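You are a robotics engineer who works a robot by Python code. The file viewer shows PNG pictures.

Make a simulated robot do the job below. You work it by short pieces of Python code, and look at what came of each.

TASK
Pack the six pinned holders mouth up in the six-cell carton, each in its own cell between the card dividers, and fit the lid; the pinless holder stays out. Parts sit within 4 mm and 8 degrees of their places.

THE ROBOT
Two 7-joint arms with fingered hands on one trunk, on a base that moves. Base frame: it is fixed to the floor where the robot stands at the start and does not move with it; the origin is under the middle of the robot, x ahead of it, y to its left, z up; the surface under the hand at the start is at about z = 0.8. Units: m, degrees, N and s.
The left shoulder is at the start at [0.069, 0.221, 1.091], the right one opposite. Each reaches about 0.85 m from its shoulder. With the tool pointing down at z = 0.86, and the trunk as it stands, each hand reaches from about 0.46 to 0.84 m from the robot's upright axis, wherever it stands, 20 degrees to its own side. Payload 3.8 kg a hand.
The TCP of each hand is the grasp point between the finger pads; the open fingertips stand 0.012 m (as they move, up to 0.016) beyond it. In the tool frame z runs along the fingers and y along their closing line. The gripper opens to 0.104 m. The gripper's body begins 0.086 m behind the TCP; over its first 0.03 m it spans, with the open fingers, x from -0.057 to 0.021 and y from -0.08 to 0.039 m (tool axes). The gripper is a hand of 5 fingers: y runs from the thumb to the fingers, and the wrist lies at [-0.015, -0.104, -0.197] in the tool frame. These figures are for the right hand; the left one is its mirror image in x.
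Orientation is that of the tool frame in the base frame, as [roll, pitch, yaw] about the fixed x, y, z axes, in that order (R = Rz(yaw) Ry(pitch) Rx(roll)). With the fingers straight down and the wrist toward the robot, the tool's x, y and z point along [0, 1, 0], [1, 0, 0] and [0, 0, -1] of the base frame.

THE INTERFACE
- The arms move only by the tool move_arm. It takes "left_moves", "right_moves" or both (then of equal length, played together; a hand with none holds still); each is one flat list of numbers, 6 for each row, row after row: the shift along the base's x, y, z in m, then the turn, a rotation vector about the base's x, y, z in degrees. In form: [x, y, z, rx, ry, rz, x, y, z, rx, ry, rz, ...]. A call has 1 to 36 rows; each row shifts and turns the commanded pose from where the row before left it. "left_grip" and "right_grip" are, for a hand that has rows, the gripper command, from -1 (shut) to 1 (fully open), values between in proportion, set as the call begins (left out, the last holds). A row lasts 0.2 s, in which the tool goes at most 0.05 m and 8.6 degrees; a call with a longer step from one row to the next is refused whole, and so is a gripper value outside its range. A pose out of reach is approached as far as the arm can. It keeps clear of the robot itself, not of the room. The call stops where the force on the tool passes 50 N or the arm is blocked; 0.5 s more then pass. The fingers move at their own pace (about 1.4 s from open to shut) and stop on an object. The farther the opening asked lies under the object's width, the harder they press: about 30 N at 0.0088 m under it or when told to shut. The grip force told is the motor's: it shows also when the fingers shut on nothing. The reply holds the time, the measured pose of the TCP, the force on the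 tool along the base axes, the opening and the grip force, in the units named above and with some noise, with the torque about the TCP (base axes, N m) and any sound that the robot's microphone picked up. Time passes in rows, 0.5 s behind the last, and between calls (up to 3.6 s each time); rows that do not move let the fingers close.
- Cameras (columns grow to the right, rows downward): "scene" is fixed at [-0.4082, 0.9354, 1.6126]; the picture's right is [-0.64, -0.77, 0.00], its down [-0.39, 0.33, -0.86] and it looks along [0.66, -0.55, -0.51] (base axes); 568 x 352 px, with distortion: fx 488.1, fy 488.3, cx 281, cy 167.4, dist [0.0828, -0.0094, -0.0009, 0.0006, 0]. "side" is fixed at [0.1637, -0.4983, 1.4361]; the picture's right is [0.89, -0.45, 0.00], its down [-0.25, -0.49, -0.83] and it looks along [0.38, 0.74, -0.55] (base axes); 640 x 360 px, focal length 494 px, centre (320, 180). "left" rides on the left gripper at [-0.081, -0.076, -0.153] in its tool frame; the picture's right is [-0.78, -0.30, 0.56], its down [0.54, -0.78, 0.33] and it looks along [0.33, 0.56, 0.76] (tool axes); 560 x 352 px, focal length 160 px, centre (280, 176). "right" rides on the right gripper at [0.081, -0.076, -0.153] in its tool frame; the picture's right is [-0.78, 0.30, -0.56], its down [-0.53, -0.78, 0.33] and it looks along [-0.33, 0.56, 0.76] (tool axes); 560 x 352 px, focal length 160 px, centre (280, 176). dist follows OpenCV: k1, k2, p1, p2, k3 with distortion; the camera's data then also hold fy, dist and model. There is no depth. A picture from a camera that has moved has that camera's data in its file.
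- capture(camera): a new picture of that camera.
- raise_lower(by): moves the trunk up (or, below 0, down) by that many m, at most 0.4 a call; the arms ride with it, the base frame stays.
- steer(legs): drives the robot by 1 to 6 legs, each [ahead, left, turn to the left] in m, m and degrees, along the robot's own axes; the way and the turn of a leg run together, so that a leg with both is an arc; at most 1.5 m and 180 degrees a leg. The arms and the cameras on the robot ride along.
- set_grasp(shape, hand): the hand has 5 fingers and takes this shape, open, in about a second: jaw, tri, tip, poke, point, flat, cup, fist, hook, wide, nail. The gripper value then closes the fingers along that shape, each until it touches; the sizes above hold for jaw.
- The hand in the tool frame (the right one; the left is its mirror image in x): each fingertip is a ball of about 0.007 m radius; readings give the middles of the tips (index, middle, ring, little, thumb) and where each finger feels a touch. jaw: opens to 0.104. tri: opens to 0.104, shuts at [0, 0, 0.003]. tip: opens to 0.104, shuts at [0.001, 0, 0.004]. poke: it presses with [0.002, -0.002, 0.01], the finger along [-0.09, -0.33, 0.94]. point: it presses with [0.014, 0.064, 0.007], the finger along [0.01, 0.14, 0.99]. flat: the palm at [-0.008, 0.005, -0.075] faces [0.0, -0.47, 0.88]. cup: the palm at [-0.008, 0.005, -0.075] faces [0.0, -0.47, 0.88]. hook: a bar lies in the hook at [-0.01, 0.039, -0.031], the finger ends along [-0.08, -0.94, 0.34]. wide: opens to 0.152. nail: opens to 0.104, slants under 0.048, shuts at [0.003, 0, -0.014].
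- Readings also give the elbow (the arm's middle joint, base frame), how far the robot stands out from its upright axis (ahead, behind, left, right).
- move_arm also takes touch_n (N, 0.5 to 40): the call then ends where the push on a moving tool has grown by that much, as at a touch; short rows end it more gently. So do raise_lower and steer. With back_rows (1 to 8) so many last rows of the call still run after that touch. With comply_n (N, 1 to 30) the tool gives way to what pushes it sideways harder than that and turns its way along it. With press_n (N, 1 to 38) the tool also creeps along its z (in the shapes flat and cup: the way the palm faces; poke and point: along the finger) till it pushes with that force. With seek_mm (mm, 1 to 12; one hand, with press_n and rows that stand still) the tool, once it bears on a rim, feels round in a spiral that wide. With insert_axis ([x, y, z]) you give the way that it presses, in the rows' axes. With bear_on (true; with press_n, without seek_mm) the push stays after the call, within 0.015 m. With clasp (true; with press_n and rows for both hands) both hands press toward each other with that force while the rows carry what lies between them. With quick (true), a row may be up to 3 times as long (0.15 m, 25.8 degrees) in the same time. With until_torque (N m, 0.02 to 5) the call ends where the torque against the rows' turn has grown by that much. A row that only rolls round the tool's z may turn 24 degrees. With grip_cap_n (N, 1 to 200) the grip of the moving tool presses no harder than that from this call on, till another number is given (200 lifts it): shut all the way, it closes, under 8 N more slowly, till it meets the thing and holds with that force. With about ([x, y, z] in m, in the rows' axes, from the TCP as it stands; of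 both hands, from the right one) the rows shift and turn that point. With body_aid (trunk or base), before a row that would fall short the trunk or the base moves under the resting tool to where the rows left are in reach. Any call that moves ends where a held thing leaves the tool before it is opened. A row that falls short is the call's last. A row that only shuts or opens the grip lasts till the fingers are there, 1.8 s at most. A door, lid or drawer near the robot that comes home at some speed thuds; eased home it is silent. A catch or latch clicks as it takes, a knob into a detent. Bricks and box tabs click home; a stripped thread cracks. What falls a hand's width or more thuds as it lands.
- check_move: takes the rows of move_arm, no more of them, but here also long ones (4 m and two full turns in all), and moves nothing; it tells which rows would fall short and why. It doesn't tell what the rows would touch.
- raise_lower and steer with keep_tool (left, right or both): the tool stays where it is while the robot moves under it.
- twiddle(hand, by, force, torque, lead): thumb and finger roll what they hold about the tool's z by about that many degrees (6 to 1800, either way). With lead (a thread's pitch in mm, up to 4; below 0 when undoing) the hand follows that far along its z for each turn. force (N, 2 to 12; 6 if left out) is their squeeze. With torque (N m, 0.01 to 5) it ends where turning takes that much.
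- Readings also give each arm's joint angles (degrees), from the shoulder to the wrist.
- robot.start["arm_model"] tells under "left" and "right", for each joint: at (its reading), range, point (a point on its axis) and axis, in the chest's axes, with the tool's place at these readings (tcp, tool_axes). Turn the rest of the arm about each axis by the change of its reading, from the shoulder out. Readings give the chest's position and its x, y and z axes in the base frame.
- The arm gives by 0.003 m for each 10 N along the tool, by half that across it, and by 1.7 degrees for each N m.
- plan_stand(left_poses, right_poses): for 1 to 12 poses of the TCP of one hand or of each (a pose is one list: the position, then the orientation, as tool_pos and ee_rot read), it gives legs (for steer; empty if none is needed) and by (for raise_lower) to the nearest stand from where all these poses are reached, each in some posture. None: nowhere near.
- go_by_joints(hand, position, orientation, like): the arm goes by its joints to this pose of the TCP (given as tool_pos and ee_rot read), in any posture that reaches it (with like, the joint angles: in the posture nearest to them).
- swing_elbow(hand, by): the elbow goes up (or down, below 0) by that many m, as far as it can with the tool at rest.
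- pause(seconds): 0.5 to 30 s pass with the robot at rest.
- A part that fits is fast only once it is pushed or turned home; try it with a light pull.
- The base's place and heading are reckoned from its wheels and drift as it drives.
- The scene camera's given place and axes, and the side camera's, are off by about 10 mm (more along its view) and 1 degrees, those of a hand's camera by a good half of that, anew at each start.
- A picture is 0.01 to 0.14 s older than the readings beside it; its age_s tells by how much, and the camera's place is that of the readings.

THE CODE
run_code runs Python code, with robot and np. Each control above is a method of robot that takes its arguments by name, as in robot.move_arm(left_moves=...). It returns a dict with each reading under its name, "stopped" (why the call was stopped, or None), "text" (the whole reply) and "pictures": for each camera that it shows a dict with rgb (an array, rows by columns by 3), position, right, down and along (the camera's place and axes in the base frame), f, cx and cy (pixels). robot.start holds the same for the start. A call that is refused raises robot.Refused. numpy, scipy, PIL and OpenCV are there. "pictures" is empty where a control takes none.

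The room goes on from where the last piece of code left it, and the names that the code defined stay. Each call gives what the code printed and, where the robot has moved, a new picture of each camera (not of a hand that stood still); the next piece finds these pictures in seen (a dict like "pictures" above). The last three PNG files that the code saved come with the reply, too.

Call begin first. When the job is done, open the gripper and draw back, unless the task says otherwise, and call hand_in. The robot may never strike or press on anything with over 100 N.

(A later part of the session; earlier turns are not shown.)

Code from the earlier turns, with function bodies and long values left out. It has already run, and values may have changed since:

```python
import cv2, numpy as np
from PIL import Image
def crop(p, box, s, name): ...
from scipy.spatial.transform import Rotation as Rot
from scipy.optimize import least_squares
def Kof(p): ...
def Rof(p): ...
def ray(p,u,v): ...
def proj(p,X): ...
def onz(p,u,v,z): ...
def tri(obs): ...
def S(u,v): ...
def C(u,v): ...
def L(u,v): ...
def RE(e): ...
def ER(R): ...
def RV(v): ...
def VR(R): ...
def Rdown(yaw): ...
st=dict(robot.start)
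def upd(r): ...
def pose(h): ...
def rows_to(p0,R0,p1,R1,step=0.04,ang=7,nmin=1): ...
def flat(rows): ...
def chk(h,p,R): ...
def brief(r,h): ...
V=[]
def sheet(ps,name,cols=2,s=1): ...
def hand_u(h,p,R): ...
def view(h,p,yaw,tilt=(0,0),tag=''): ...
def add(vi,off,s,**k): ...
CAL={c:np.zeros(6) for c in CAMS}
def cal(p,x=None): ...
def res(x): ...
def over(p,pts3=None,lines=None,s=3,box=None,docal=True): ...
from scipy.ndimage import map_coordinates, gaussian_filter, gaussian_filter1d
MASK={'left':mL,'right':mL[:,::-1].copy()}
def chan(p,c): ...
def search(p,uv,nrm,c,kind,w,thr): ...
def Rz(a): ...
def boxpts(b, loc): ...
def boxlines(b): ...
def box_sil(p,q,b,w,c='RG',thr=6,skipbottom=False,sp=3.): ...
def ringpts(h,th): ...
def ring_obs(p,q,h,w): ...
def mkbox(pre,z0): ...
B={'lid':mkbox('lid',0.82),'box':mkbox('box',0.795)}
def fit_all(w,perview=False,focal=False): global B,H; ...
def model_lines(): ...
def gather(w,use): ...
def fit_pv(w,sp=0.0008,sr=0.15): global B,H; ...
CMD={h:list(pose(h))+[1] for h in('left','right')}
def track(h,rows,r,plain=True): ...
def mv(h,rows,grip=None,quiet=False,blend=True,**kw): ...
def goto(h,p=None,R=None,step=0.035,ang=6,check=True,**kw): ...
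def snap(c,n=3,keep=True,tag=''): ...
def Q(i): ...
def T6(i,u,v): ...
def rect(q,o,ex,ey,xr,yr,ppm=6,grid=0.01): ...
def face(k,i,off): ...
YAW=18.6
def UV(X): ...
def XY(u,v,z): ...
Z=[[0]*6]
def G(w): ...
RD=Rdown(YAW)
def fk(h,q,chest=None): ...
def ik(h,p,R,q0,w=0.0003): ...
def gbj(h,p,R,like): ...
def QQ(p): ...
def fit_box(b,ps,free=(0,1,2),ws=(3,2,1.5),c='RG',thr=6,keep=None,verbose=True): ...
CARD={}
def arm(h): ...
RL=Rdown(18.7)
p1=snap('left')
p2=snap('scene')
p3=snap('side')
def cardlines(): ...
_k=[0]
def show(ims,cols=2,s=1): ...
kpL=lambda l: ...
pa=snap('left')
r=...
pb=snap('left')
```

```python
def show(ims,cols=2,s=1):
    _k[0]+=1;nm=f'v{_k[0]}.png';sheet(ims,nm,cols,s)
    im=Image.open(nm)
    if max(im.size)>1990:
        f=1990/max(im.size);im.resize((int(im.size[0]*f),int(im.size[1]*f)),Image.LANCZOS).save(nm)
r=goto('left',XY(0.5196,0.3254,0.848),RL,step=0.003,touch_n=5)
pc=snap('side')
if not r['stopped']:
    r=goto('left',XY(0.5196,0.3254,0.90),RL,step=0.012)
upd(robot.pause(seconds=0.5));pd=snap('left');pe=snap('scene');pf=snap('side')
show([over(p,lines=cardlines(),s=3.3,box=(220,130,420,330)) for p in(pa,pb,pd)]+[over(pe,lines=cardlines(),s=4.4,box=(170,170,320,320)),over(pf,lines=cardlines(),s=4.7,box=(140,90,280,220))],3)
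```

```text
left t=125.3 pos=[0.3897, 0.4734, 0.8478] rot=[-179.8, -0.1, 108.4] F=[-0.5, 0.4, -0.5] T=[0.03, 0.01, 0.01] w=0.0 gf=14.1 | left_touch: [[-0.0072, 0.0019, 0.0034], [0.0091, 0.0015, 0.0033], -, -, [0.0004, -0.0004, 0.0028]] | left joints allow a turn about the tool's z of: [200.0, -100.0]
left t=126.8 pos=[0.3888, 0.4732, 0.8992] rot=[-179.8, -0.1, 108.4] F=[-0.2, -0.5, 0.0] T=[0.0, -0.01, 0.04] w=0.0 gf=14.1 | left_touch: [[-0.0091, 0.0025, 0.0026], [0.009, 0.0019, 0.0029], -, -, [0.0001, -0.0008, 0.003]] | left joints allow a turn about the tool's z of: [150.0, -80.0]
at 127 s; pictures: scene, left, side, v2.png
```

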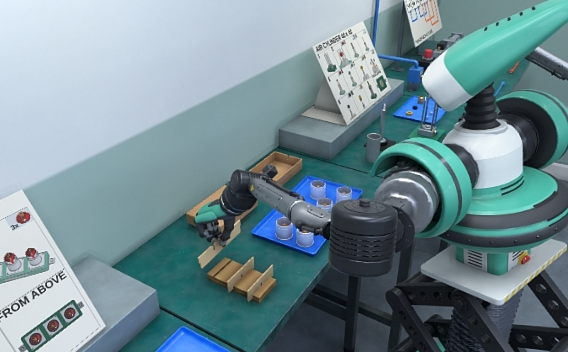

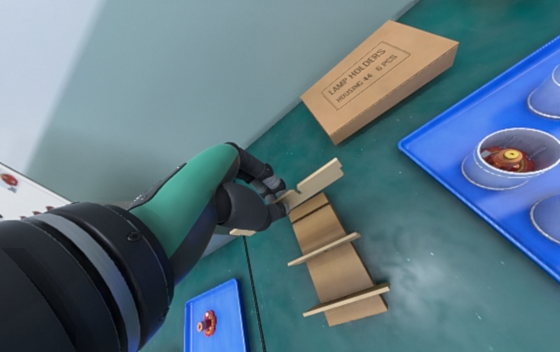

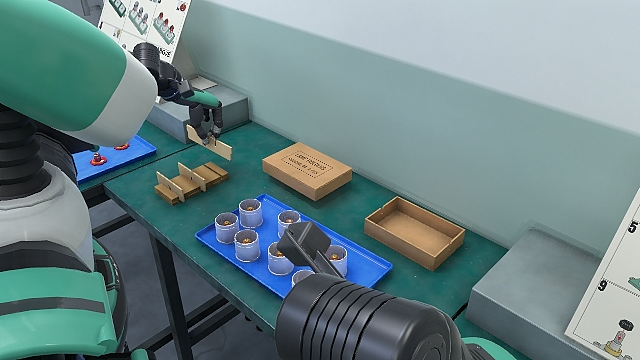

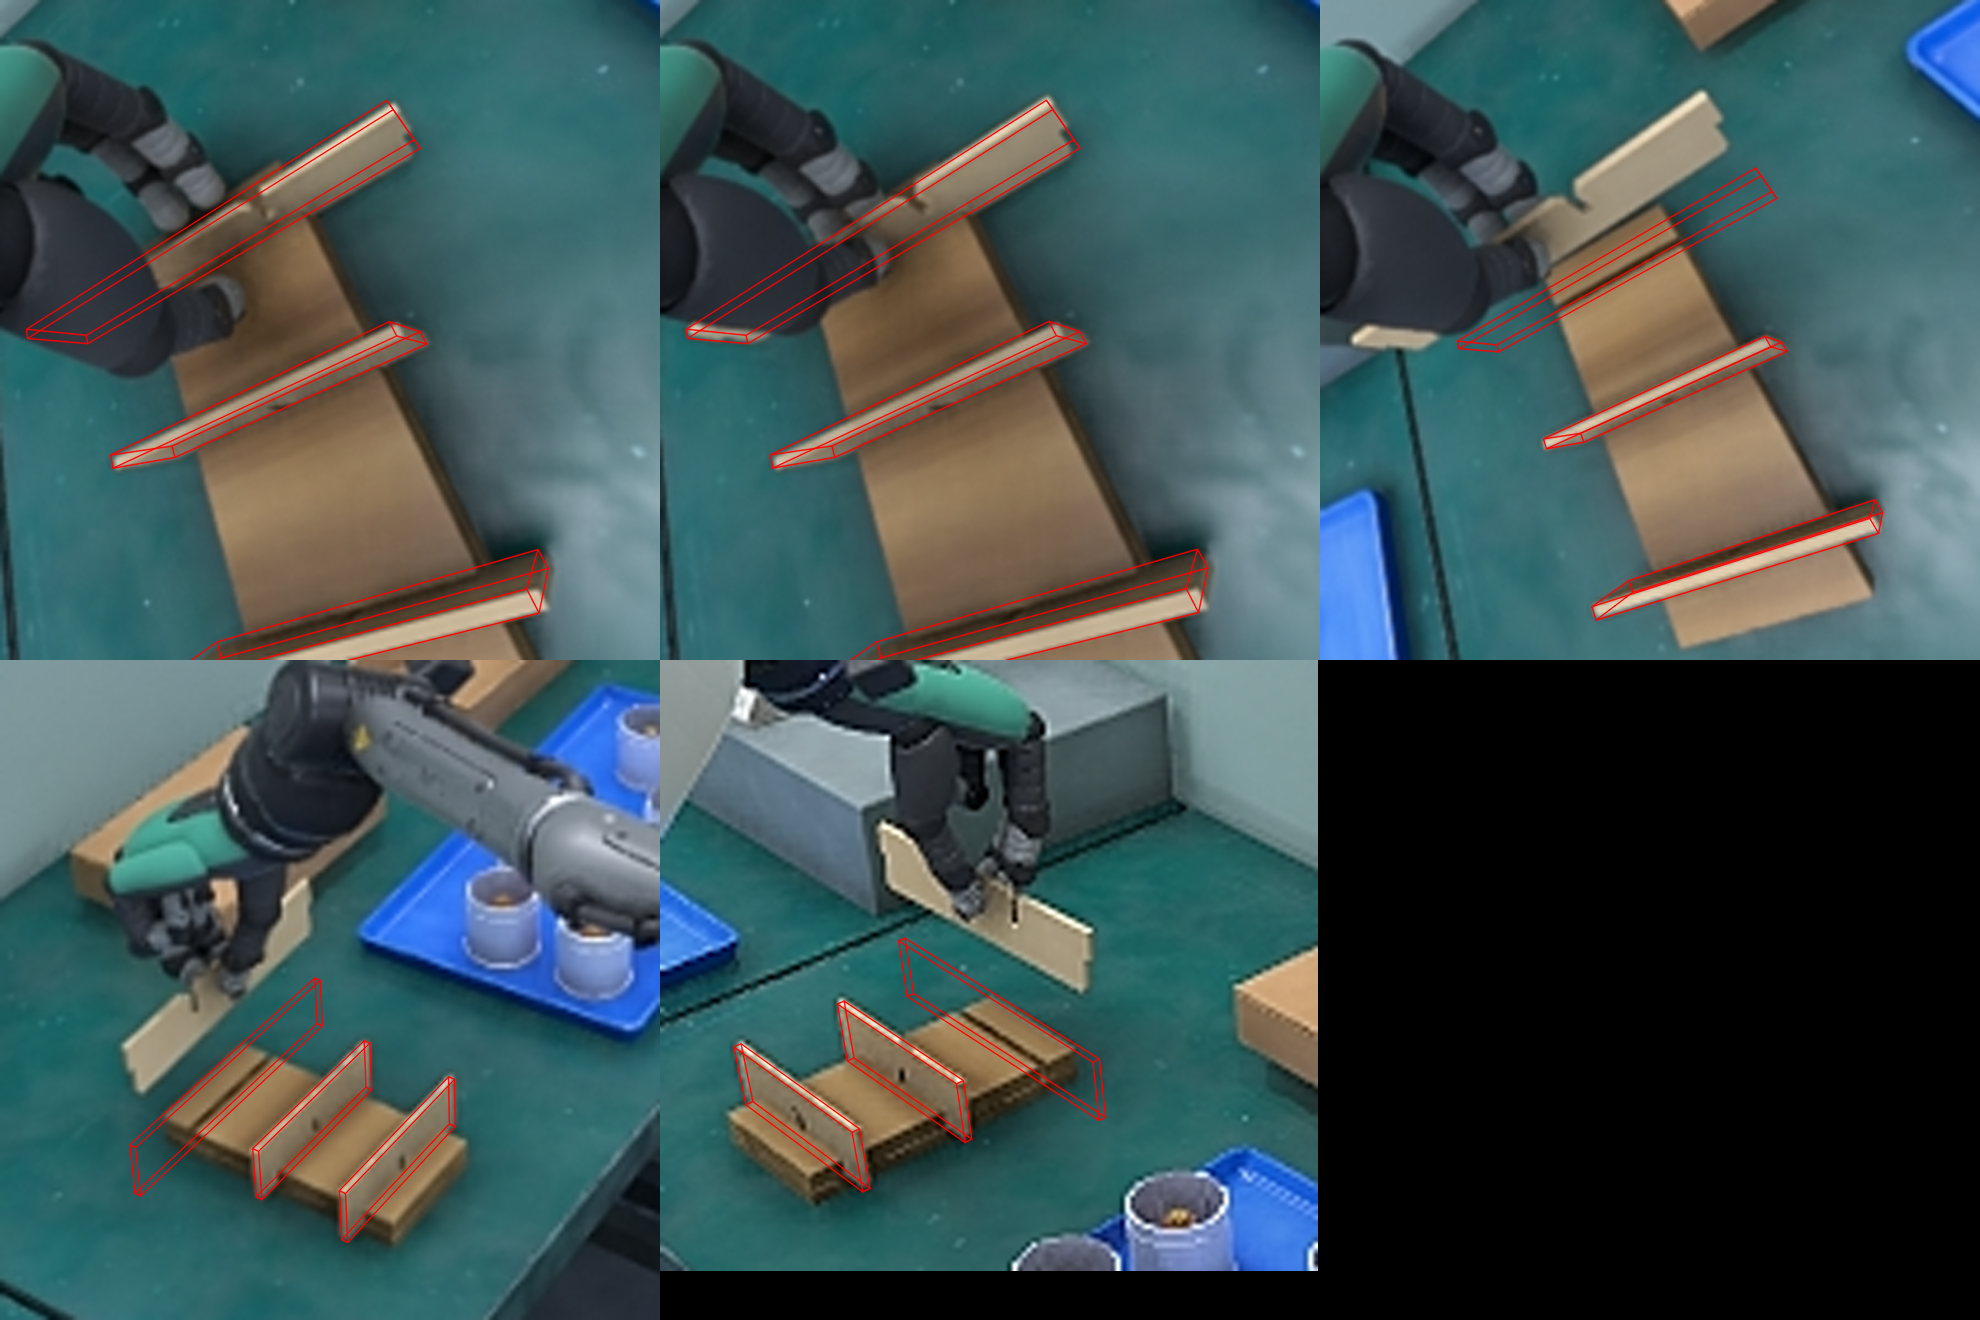

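```python
TH_=0.0036
OUT={'L':[[(-0.080,0),(-0.032,0)],[(-0.020,0),(0.020,0)],[(0.032,0),(0.080,0)],[(0.080,0),(0.080,-0.015)],[(0.076,-0.016),(0.076,-0.033)],[(0.076,-0.033),(-0.076,-0.033)],[(-0.076,-0.033),(-0.076,-0.016)],[(-0.080,-0.015),(-0.080,0)]],
     'S':[[(-0.05,0),(0.05,0)],[(0.05,0),(0.05,-0.033)],[(0.05,-0.033),(0.006,-0.033)],[(-0.006,-0.033),(-0.05,-0.033)],[(-0.05,-0.033),(-0.05,0)]]}
def card_lines(kind,T):
    return [np.array([[s*TH_/2,a[0],a[1]],[s*TH_/2,b[0],b[1]]])@T[1].T+T[0] for a,b in OUT[kind] for s in(-1,1)]
def card_obs(p,q,kind,T,w,c='RG',thr=5):
    t,R=T;cl=R.T@(q['position']-t);out=[]
    pp=dict(p);pp['mask']=np.zeros(p['rgb'].shape[:2],np.uint8);chan(p,c);pp['_'+c]=p['_'+c]
    for a,b in OUT[kind]:
        a=np.array(a);b=np.array(b);d=(b-a)/np.linalg.norm(b-a);m=np.array([0,-d[1],d[0]])
        for s in(-1,1):
            A=np.r_[s*TH_/2,a];Bp=np.r_[s*TH_/2,b]
            if ((cl-A)[0]*s>0)==((cl-A)@m>0): continue
            e=proj(q,np.array([A,Bp])@R.T+t);Lp=np.linalg.norm(e[1]-e[0])
            if Lp<3.5: continue
            tt=np.linspace(1.5/Lp,1-1.5/Lp,max(2,int(Lp/1.5)))
            loc=A+(Bp-A)*tt[:,None];uv=proj(q,loc@R.T+t)
            tg=(e[1]-e[0])/Lp;nr=np.array([-tg[1],tg[0]])
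            ins=proj(q,((A+Bp)/2-m*0.001-[s*0.001,0,0])@R.T+t)-proj(q,((A+Bp)/2)@R.T+t)
            if nr@ins>0:nr=-nr
            nr=np.tile(nr,(len(tt),1));f,ok=search(pp,uv,nr,c,'fall',w,thr)
            i_=f-nr*1.8;o_=f+nr*2.2
            g=lambda ch,x:map_coordinates(chan(p,ch),[x[:,1],x[:,0]],order=1,mode='nearest')
            ok&=(g('RB',i_)>12)&(g('R',i_)>70)
            if c=='RG': ok&=(g('RG',o_)<-11)
            out.append((loc[ok],f[ok],nr[ok]))
    return [np.concatenate(x) for x in zip(*out)]
def fit_card(kind,T,ps,ws=(4,3,2,1.5),c='RG',prior=(0.01,10),qs=None):
    T0=T;x=np.zeros(6);qs=qs or [QQ(p) for p in ps]
    mk=lambda x:(T0[0]+x[:3],RV(x[3:])@T0[1])
    for w in ws:
        O=[(q,card_obs(p,q,kind,mk(x),w,c)) for p,q in zip(ps,qs)]
        def res(x):
            t,R=mk(x)
            return np.concatenate([((proj(q,l@R.T+t)-f)*nr).sum(1) for q,(l,f,nr) in O]+[x[:3]/prior[0],x[3:]/prior[1]])
        s=least_squares(res,x,loss='cauchy',f_scale=max(0.4,w/4),x_scale=[.001]*3+[1]*3);x=s.x
    print('n',[len(o[0]) for q,o in O],'mad %.2f'%(np.median(np.abs(s.fun))*1.48))
    return mk(x)
def desc(T): return 'uvz '+str(UV(T[0])*1000)+' rot(u,v,z) '+str(VR(Rz(YAW).T@T[1]))
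TL=(XY(0.5196,0.3254,0.9075),Rz(18.7)@RV([0,7,0]))
TL=fit_card('L',TL,[pd,pe,pf]);print(desc(TL))
def cover(p,kind,T,s=6,m=25,extra=[]):
    uv=proj(QQ(p),np.concatenate(card_lines(kind,T)));Hh,Ww=p['rgb'].shape[:2]
    box=(max(0,int(uv[:,0].min()-m)),max(0,int(uv[:,1].min()-m)),min(Ww,int(uv[:,0].max()+m)),min(Hh,int(uv[:,1].max()+m)))
    return over(p,lines=card_lines(kind,T)+extra,s=s,box=box)
show([cover(pd,'L',TL,6,12),cover(pe,'L',TL,9,12),cover(pf,'L',TL,9,12)],2)
```

```text
n [76, 55, 56] mad 0.19
uvz [519.2394 324.5574 909.4161] rot(u,v,z) [-0.9027  4.6883  1.8232]
at 127 s; pictures: v3.png
```

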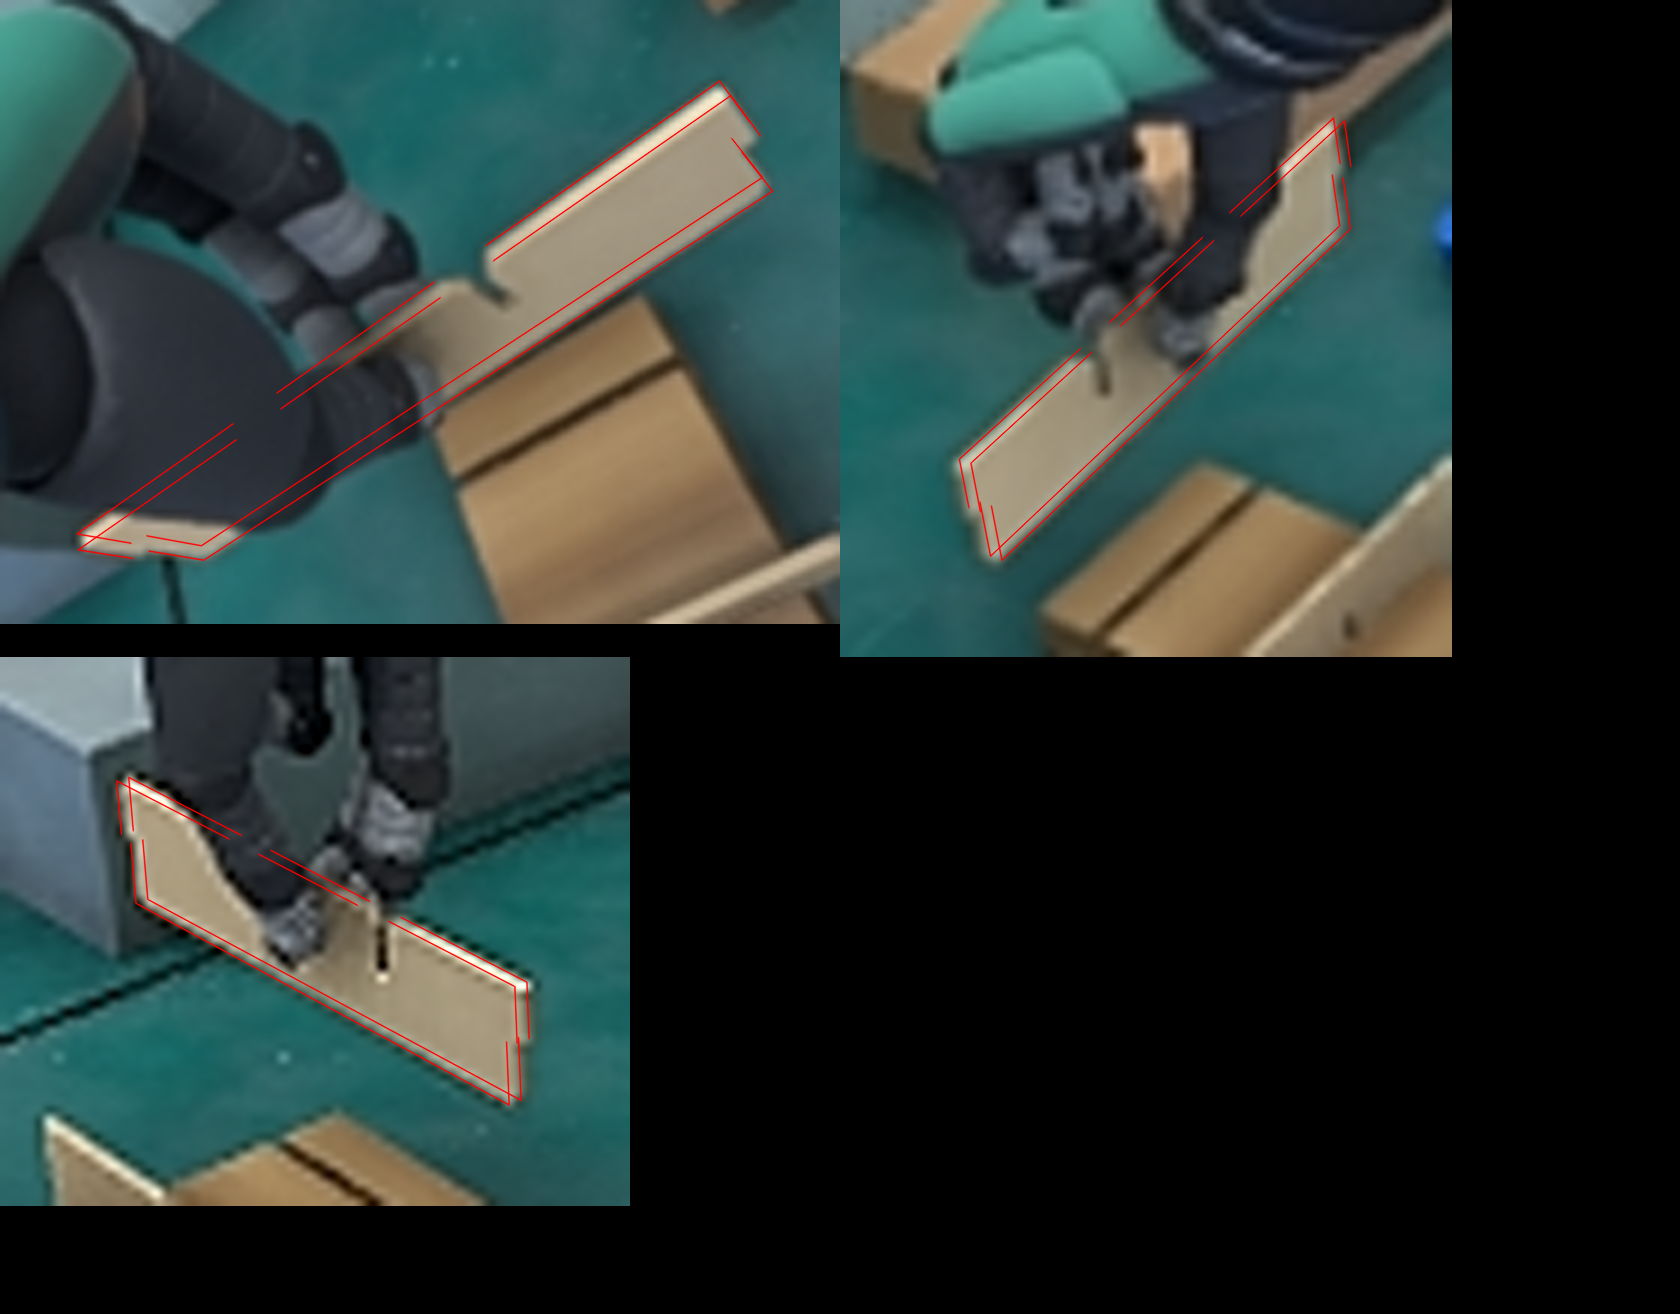

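```python
def intool(h,T): p,R,_=CMD[h];return (R.T@(T[0]-p),R.T@T[1])
def inbase(h,Tt): p,R,_=CMD[h];return (p+R@Tt[0],R@Tt[1])
def place(h,Tt,t,R,**kw):
    Rt=R@Tt[1].T;return goto(h,np.array(t)-Rt@Tt[0],Rt,**kw)
TT=intool('left',TL);print(TT[0],VR(TT[1]))
Rb=Rz(B['box'][2])
for uv in[(0.55,0.25),(0.58,0.15),(0.62,0.05),(0.66,-0.06)]:
    r=place('left',TT,XY(*uv,0.93),Rb,quiet=True,step=0.025);arm('left')
    if r is None or r['stopped']: break
def look3(h='left'):
    upd(robot.pause(seconds=0.5));return [snap(h),snap('side'),snap('scene')]
ps=look3()
T=inbase('left',TT);print('pred',desc(T));T=fit_card('L',T,ps);print(desc(T))
show([cover(ps[0],'L',T,6,12),cover(ps[1],'L',T,7,12),cover(ps[2],'L',T,9,12)],2)
```

```text
[-0.0007 -0.0003 -0.0095] [-127.2411 -123.3891   -6.103 ]
    left q [68.3, 109.4, -57.5, 132.8, 63.3, -55.9, 56.5] elbow [0.0145, 0.5033, 1.1432]
    left q [67.7, 82.9, -50.8, 128.2, 52.4, -77.2, 63.7] elbow [0.1314, 0.5097, 1.0725]
    left q [76.6, 57.7, -57.5, 114.9, 43.0, -89.4, 64.6] elbow [0.237, 0.4533, 1.0278]
    left q [83.2, 34.4, -62.8, 93.6, 35.7, -91.3, 64.1] elbow [0.3144, 0.3638, 1.0198]
pred uvz [659.9635 -60.0099 930.1548] rot(u,v,z) [ 0.0269 -0.0069  0.9412]
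n [42, 68, 12] mad 0.12
uvz [662.1752 -59.1039 928.6059] rot(u,v,z) [1.3933 0.1732 2.2993]
at 134 s; pictures: scene, left, side, v4.png
```

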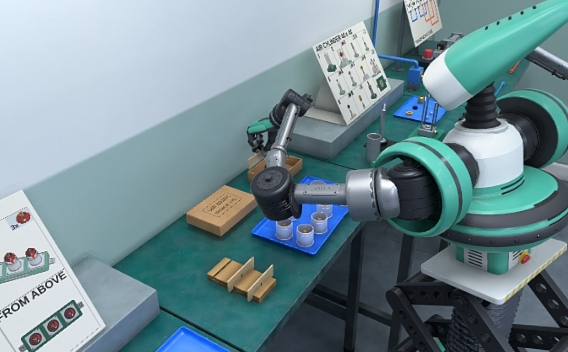

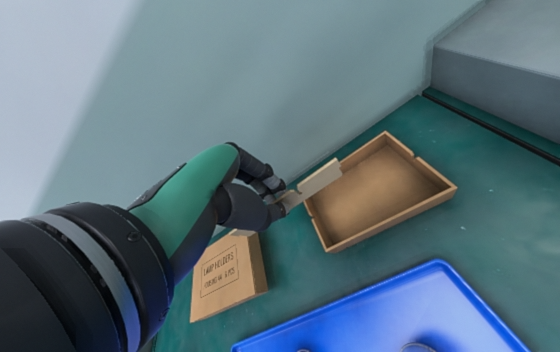

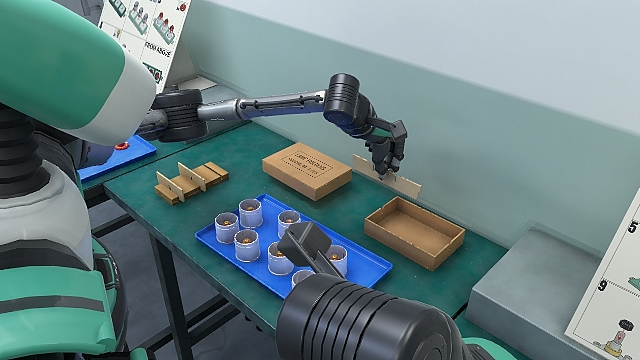

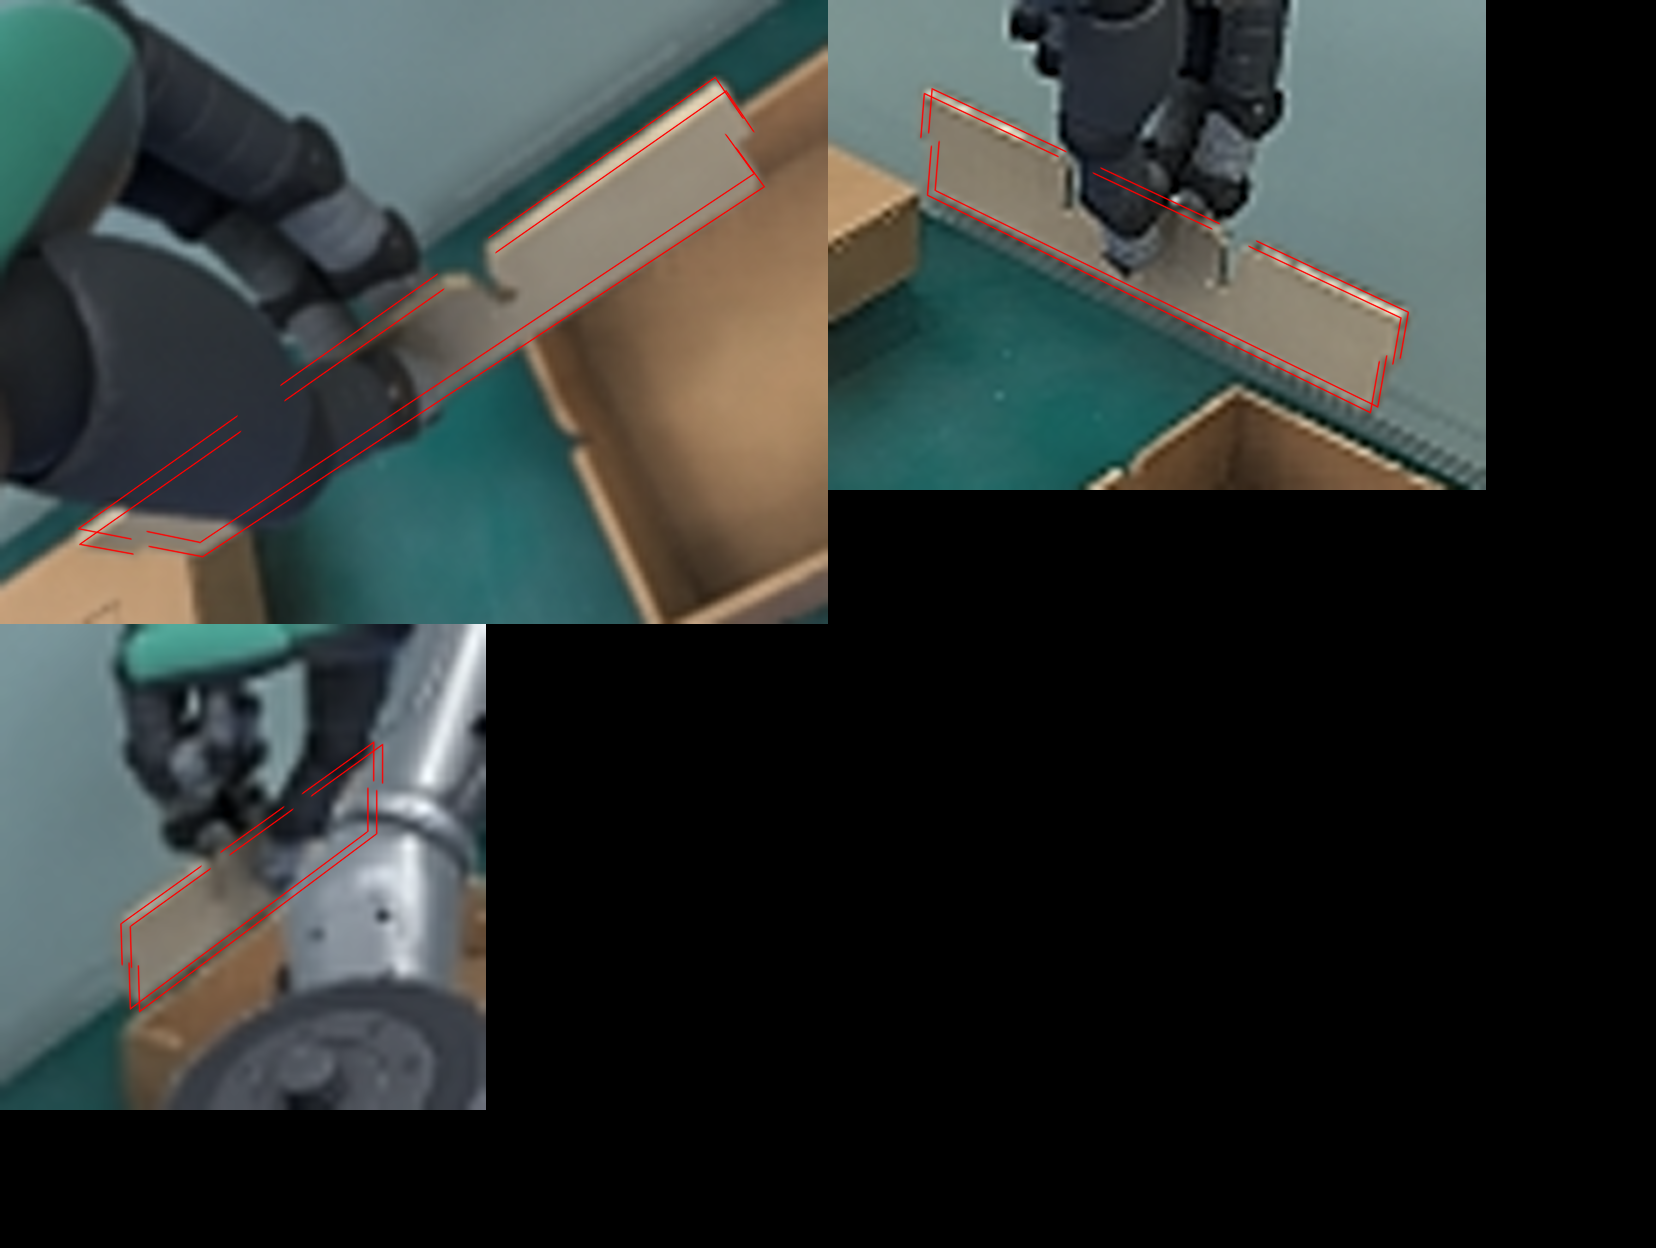

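```python
MOUNT={}
for c in('left','right'):
    ids=[i for i,p in enumerate(V) if p['cam']==c]
    MOUNT[c]=(np.mean([V[i]['tR'].T@(cal(V[i])['position']-V[i]['tp']) for i in ids],0),Rot.from_matrix([Rof(cal(V[i]))@V[i]['tR'] for i in ids]).mean().as_matrix())
print(MOUNT)
def tool_est(p):
    c=p['cam'];q=cal(p);Rc=Rof(q).T@MOUNT[c][1]
    Rs=[p['tR'],Rc];R=Rot.from_matrix(Rs).mean().as_matrix()
    return np.mean([p['tp'],q['position']-R@MOUNT[c][0],p['cp']],0),R
def cam_in_tool(p,tl):
    q=dict(cal(p))
    if p['cam']==tl[2]: q['position']=MOUNT[p['cam']][0];R=MOUNT[p['cam']][1]
    else: q['position']=tl[1].T@(q['position']-tl[0]);R=Rof(q)@tl[1]
    q['right'],q['down'],q['along']=R;return q
def fit_inhand(kind,Tt,sets,h='left',**kw):
    pp=[];qs=[]
    for s in sets:
        tl=tool_est(s[0])+(h,)
        for p in s: pp.append(p);qs.append(cam_in_tool(p,tl))
    return fit_card(kind,Tt,pp,qs=qs,**kw)
R0t=RD.T@Rz(YAW)
def dtool(Tt): return 'tool xyz '+str(Tt[0]*1000)+' rot(u,v,z) '+str(VR(R0t.T@Tt[1]))
SETS=[[pd,pe,pf],ps]
for uvz,dy in[((0.63,-0.02,0.90),-55),((0.62,-0.02,0.90),-25)]:
    r=place('left',TT,XY(*uvz),Rz(YAW+dy),quiet=True,step=0.025);arm('left')
    if r: SETS.append(look3())
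print(dtool(TT))
for s in SETS: print(dtool(fit_inhand('L',TT,[s])))
TT2=fit_inhand('L',TT,SETS);print('joint',dtool(TT2))
ims=[]
for s in SETS[2:]:
    tl=tool_est(s[0]);T=(tl[0]+tl[1]@TT2[0],tl[1]@TT2[1]);ims+=[cover(s[1],'L',T,6,12),cover(s[2],'L',T,7,12)]
show(ims,2)
```

```text
{'left': (array([-0.079 , -0.0819, -0.1532]), array([[-0.7758, -0.2975,  0.5564],
       [ 0.5384, -0.772 ,  0.3379],
       [ 0.329 ,  0.5617,  0.7591]])), 'right': (array([ 0.0794, -0.0741, -0.1486]), array([[-0.7778,  0.2959, -0.5545],
       [-0.5318, -0.7801,  0.3296],
       [-0.3351,  0.5512,  0.7641]]))}
    left q [73.9, 53.8, -56.1, 98.5, 74.3, -60.8, -0.5] elbow [0.2435, 0.4427, 1.0148]
    left q [74.4, 53.0, -59.3, 109.2, 48.4, -71.9, 43.6] elbow [0.25, 0.4429, 1.0132]
tool xyz [-0.7242 -0.3435 -9.5161] rot(u,v,z) [-0.9131  4.664   1.76  ]
n [76, 55, 55] mad 0.15
tool xyz [-0.2688  0.247  -9.7143] rot(u,v,z) [-0.779   4.7574  2.2326]
n [41, 67, 12] mad 0.12
tool xyz [ 0.0578  1.4641 -7.6772] rot(u,v,z) [0.2693 4.9407 3.0251]
n [52, 35, 18] mad 0.23
tool xyz [-0.3259  0.0627 -8.8907] rot(u,v,z) [0.4225 4.0281 2.4191]
n [8, 26, 18] mad 0.18
tool xyz [ 2.2918  1.0148 -8.427 ] rot(u,v,z) [1.169  4.4307 2.8409]
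n [76, 54, 56, 39, 70, 13, 53, 35, 18, 6, 25, 16] mad 0.29
joint tool xyz [-0.1963  0.5314 -9.2001] rot(u,v,z) [-0.3966  5.0474  2.4423]
at 139 s; pictures: scene, left, side, v5.png
```

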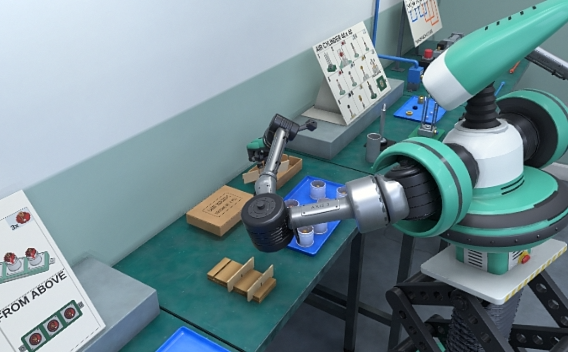

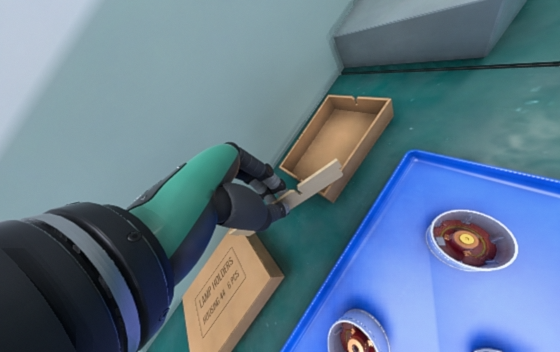

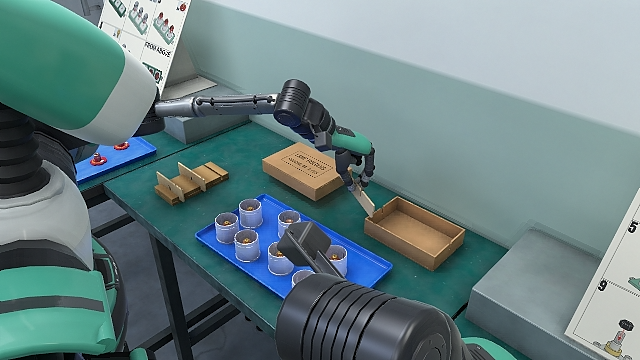

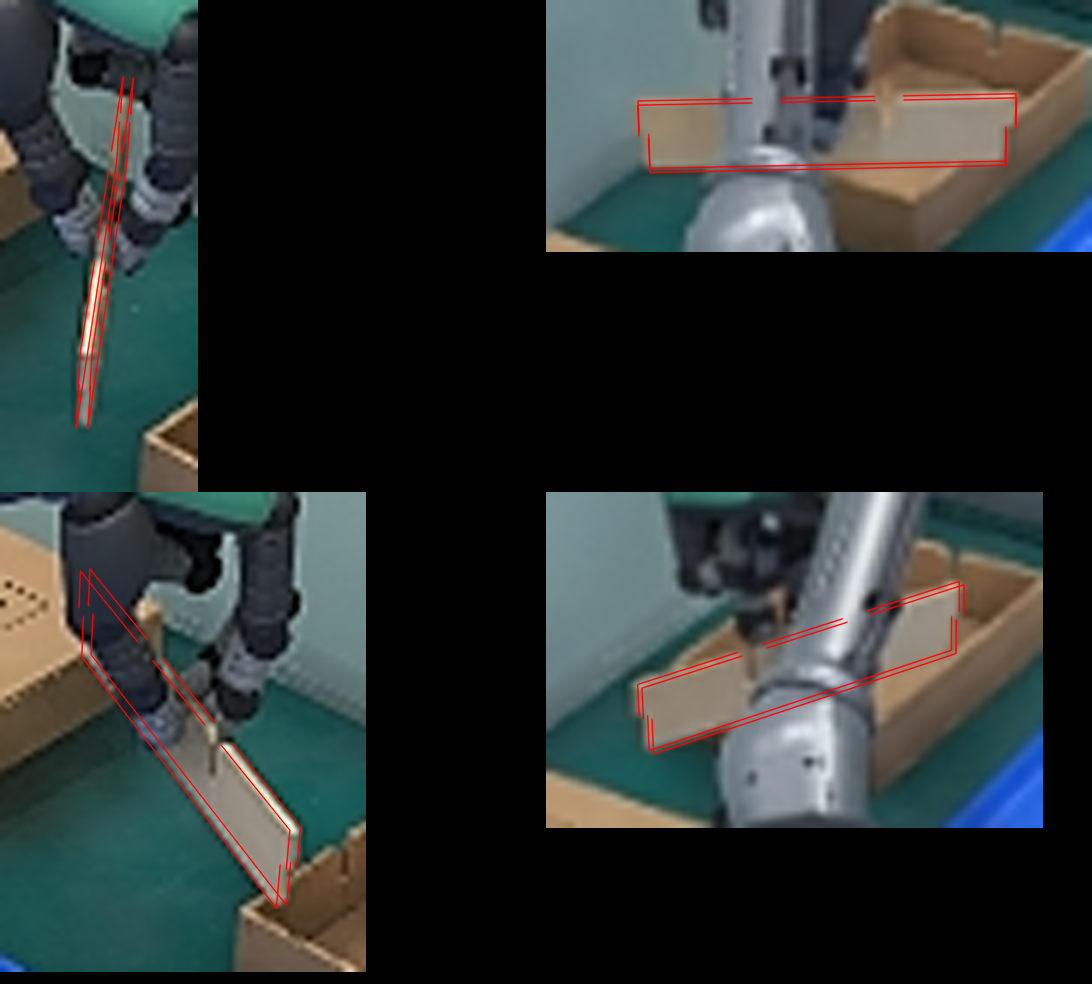

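```python
TT=TT2
def boxT(b): return np.r_[b[:2],b[6]],Rz(b[2])
def rel_box(p,b,verbose=True):
    # carton as seen from the commanded tool pose
    q=dict(cal(p));q['position']=p['cp']+p['cR']@MOUNT[p['cam']][0];q['right'],q['down'],q['along']=MOUNT[p['cam']][1]@p['cR'].T
    pp=dict(p);pp['position']=q['position'];pp['right'],pp['down'],pp['along']=q['right'],q['down'],q['along'];pp['cam']='none';pp['mask']=MASK[p['cam']]
    CAL['none']=np.zeros(6)
    return pp
t,Rb=boxT(B['box'])
place('left',TT,t+[0,0,0.07],Rb,quiet=True,step=0.025)
place('left',TT,t+[0,0,0.039],Rb,step=0.01);arm('left')
ps=look3()
print('cmd',UV(CMD['left'][0])*1000,'meas',UV(pose('left')[0])*1000, 'rot err',VR(pose('left')[1]@CMD['left'][1].T))
pp=rel_box(ps[0],B['box']);b1=fit_box(B['box'],[pp]);b2=fit_box(B['box'],[ps[0]]);b3=fit_box(B['box'],[ps[1]])
T=inbase('left',TT);print(desc(T))
def inner(b):
    c=b.copy();c[3]-=0.0068;c[4]-=0.0068;return [boxpts(c,np.array([[-1,-1,1],[1,-1,1],[1,1,1],[-1,1,1],[-1,-1,1.]]))]
show([over(pp,lines=card_lines('L',T)+boxlines(b1),s=6,box=(215,110,380,275)),over(ps[0],s=6,box=(215,110,380,275)),over(ps[1],lines=card_lines('L',T)+boxlines(b3),s=7,box=(350,160,480,280)),over(ps[1],s=7,box=(350,160,480,280))],2)
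```

```text
left t=141.7 pos=[0.674, 0.0843, 0.8674] rot=[174.9, -0.7, 107.3] F=[0.2, 0.0, 0.1] T=[0.05, 0.01, 0.0] w=0.0 gf=14.1 | left_touch: [[-0.0089, 0.0015, 0.003], [0.01, 0.0022, 0.0026], -, -, [-0.0002, -0.0021, 0.0025]] | left joints allow a turn about the tool's z of: [110.0, -70.0]
    left q [81.3, 21.5, -66.8, 80.6, 28.8, -85.9, 67.5] elbow [0.3368, 0.3021, 1.0017]
cmd [ 665.3784 -135.9285  867.203 ] meas [ 665.6523 -135.1765  867.7   ] rot err [ 0.1805 -0.0013  0.1548]
uv [ 665.1625 -137.6236] yaw 19.16 size [108.0194 161.3042] z [800.7799 837.384 ] n 72 mad 0.10
uv [ 665.2778 -137.4951] yaw 19.36 size [108.0194 161.3042] z [800.7799 837.384 ] n 72 mad 0.12
uv [ 664.6743 -136.761 ] yaw 19.51 size [108.0194 161.3042] z [800.7799 837.384 ] n 71 mad 0.20
uvz [ 665.0916 -136.2024  876.412 ] rot(u,v,z) [ 0.0243 -0.0086  0.9664]
at 142 s; pictures: scene, left, side, v6.png
```

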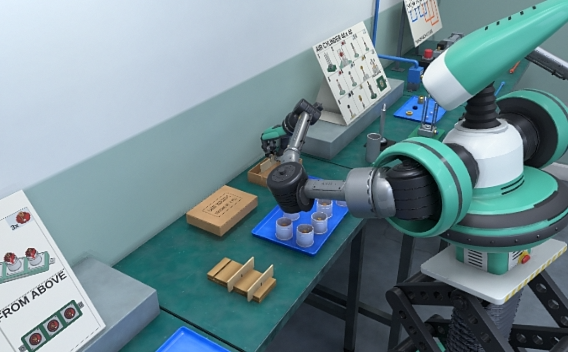

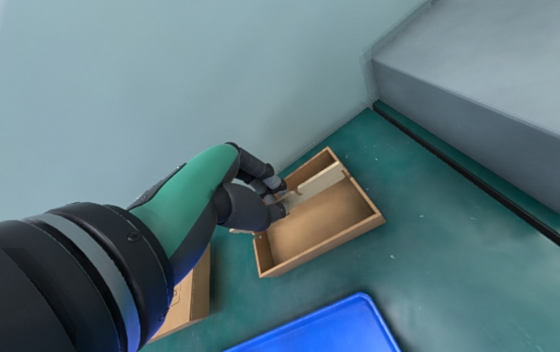

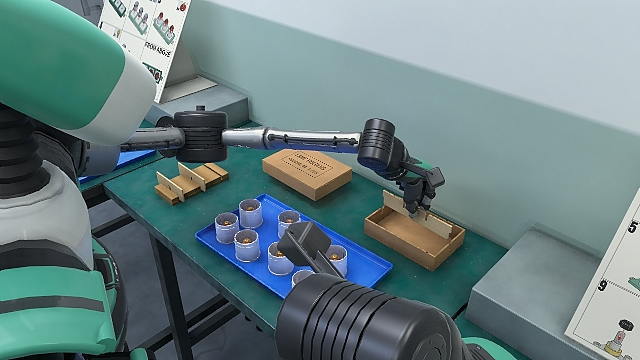

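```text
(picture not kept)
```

```python
def chan(p,c):
    key='_'+c
    if key not in p:
        a=p['rgb'].astype(float)
        p[key]={'RG':a[...,0]-a[...,1],'R':a[...,0],'G':a[...,1],'B':a[...,2],'Y':a.mean(2),'BG':a[...,2]-a[...,1],'RB':a[...,0]-a[...,2],'GB':(a[...,1]+a[...,2])/2}[c]
    return p[key]
def tool_over(p,kind,Tt,s=5,box=(215,140,360,250)):
    pp=rel_box(p,None);T=(p['cp']+p['cR']@Tt[0],p['cR']@Tt[1]);return over(pp,lines=card_lines(kind,T),s=s,box=box)
TT3=fit_inhand('L',(TT[0],R0t@RV([-0.4,5,-0.5])),[ps],c='GB',prior=(0.001,2));print(dtool(TT3))
ims=[tool_over(s[0],'L',TT,4.5) for s in SETS+[ps]]+[tool_over(ps[0],'L',TT3,4.5)]
show(ims,3)
upd(robot.pause(seconds=2));p2=snap('left')
TT4=fit_inhand('L',TT3,[[p2]],c='GB',prior=(0.0005,1));print(dtool(TT4),st['left_fingertips'])
```

```text
n [85, 90, 23] mad 0.23
tool xyz [ 0.2781 -0.7198 -8.9778] rot(u,v,z) [-0.8195  0.8705 -0.6575]
n [86] mad 0.12
tool xyz [ 0.1785 -1.1053 -8.8922] rot(u,v,z) [-0.7935  0.6063 -1.7535] [[-0.009, 0.0045, 0.0039], [0.0097, 0.006, 0.0029], [0.025, -0.0047, -0.0655], [0.0364, -0.0047, -0.0712], [0.0001, -0.0072, 0.0033]]
at 144 s; pictures: scene, side, v7.png
```

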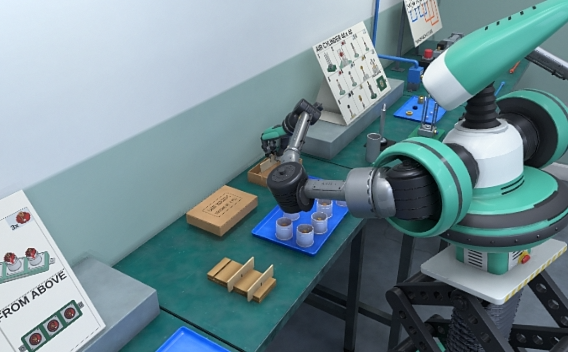

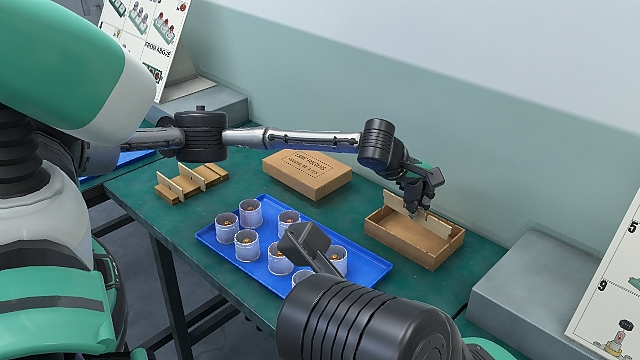

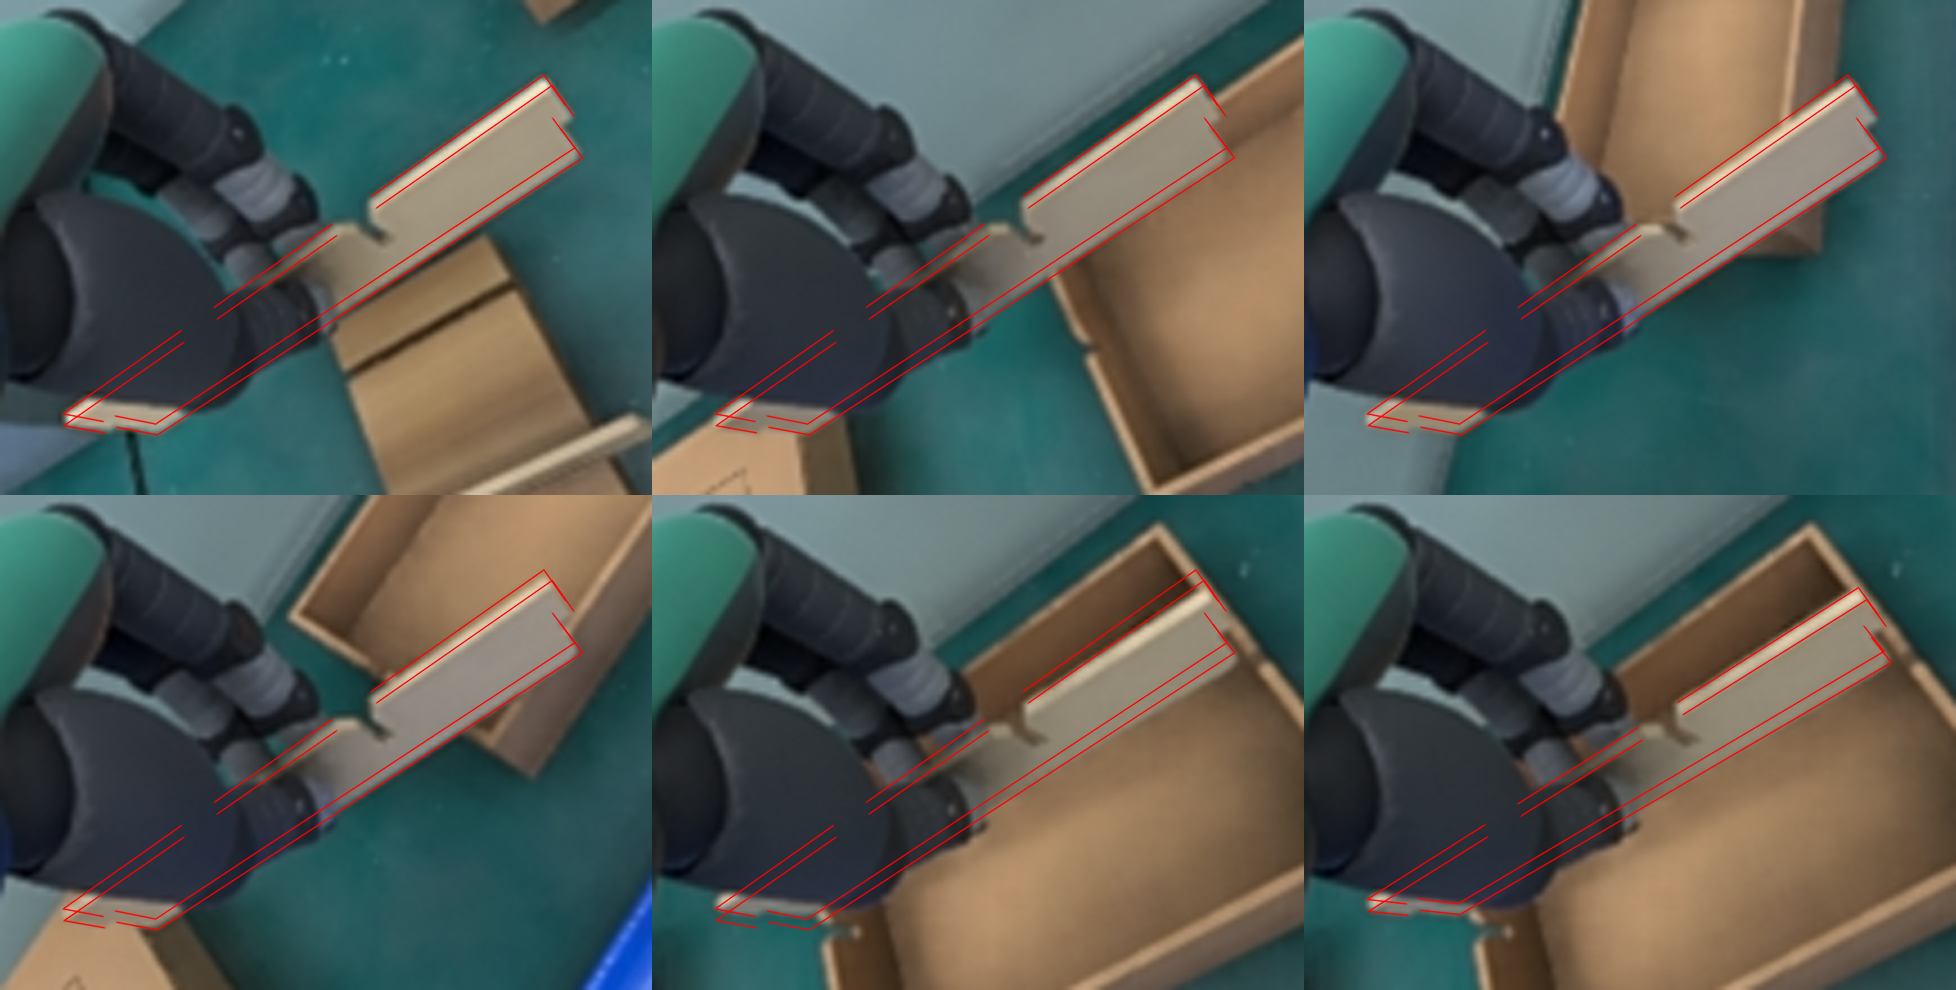

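```python
ims=[tool_over(p2,'L',TT4,4.5)]
Tc=TT4
for i in range(5):
    r=upd(robot.pause(seconds=1.0));p=snap('left',2)
    Tc=fit_inhand('L',Tc,[[p]],c='GB',prior=(0.0005,1),ws=(2.5,1.5));print(dtool(Tc),st['left_gripper_force'],[st['left_fingertips'][j] for j in(0,1,4)])
    ims.append(tool_over(p,'L',TT4,4.5))
show(ims,3)
```

```text
n [86] mad 0.10
tool xyz [ 0.1076 -1.124  -8.8679] rot(u,v,z) [-0.8128  0.5232 -1.746 ] 13.9 [[-0.0083, 0.0061, 0.0044], [0.0097, 0.006, 0.0029], [0.0001, -0.0072, 0.0033]]
n [84] mad 0.13
tool xyz [-0.0461 -0.8154 -8.9227] rot(u,v,z) [-0.9074  0.6146 -1.72  ] 13.9 [[-0.0083, 0.0061, 0.0044], [0.0078, 0.006, 0.0035], [0.0001, -0.0072, 0.0033]]
n [86] mad 0.13
tool xyz [-0.1164 -0.8093 -8.94  ] rot(u,v,z) [-0.8608  0.6456 -1.6939] 14.5 [[-0.0083, 0.0061, 0.0044], [0.0078, 0.006, 0.0035], [0.0001, -0.0072, 0.0033]]
n [85] mad 0.12
tool xyz [-0.1765 -0.8063 -8.9507] rot(u,v,z) [-0.8188  0.6925 -1.6723] 14.7 [[-0.0083, 0.0061, 0.0044], [0.0078, 0.006, 0.0035], [0.0001, -0.0072, 0.0033]]
n [93] mad 0.17
tool xyz [-0.2776 -0.7752 -9.6637] rot(u,v,z) [-0.5757  0.7074 -0.8552] 13.9 [[-0.0084, 0.0073, 0.0033], [0.0083, 0.0064, 0.0029], [-0.0005, -0.0061, 0.0033]]
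at 149 s; pictures: scene, side, v8.png
```

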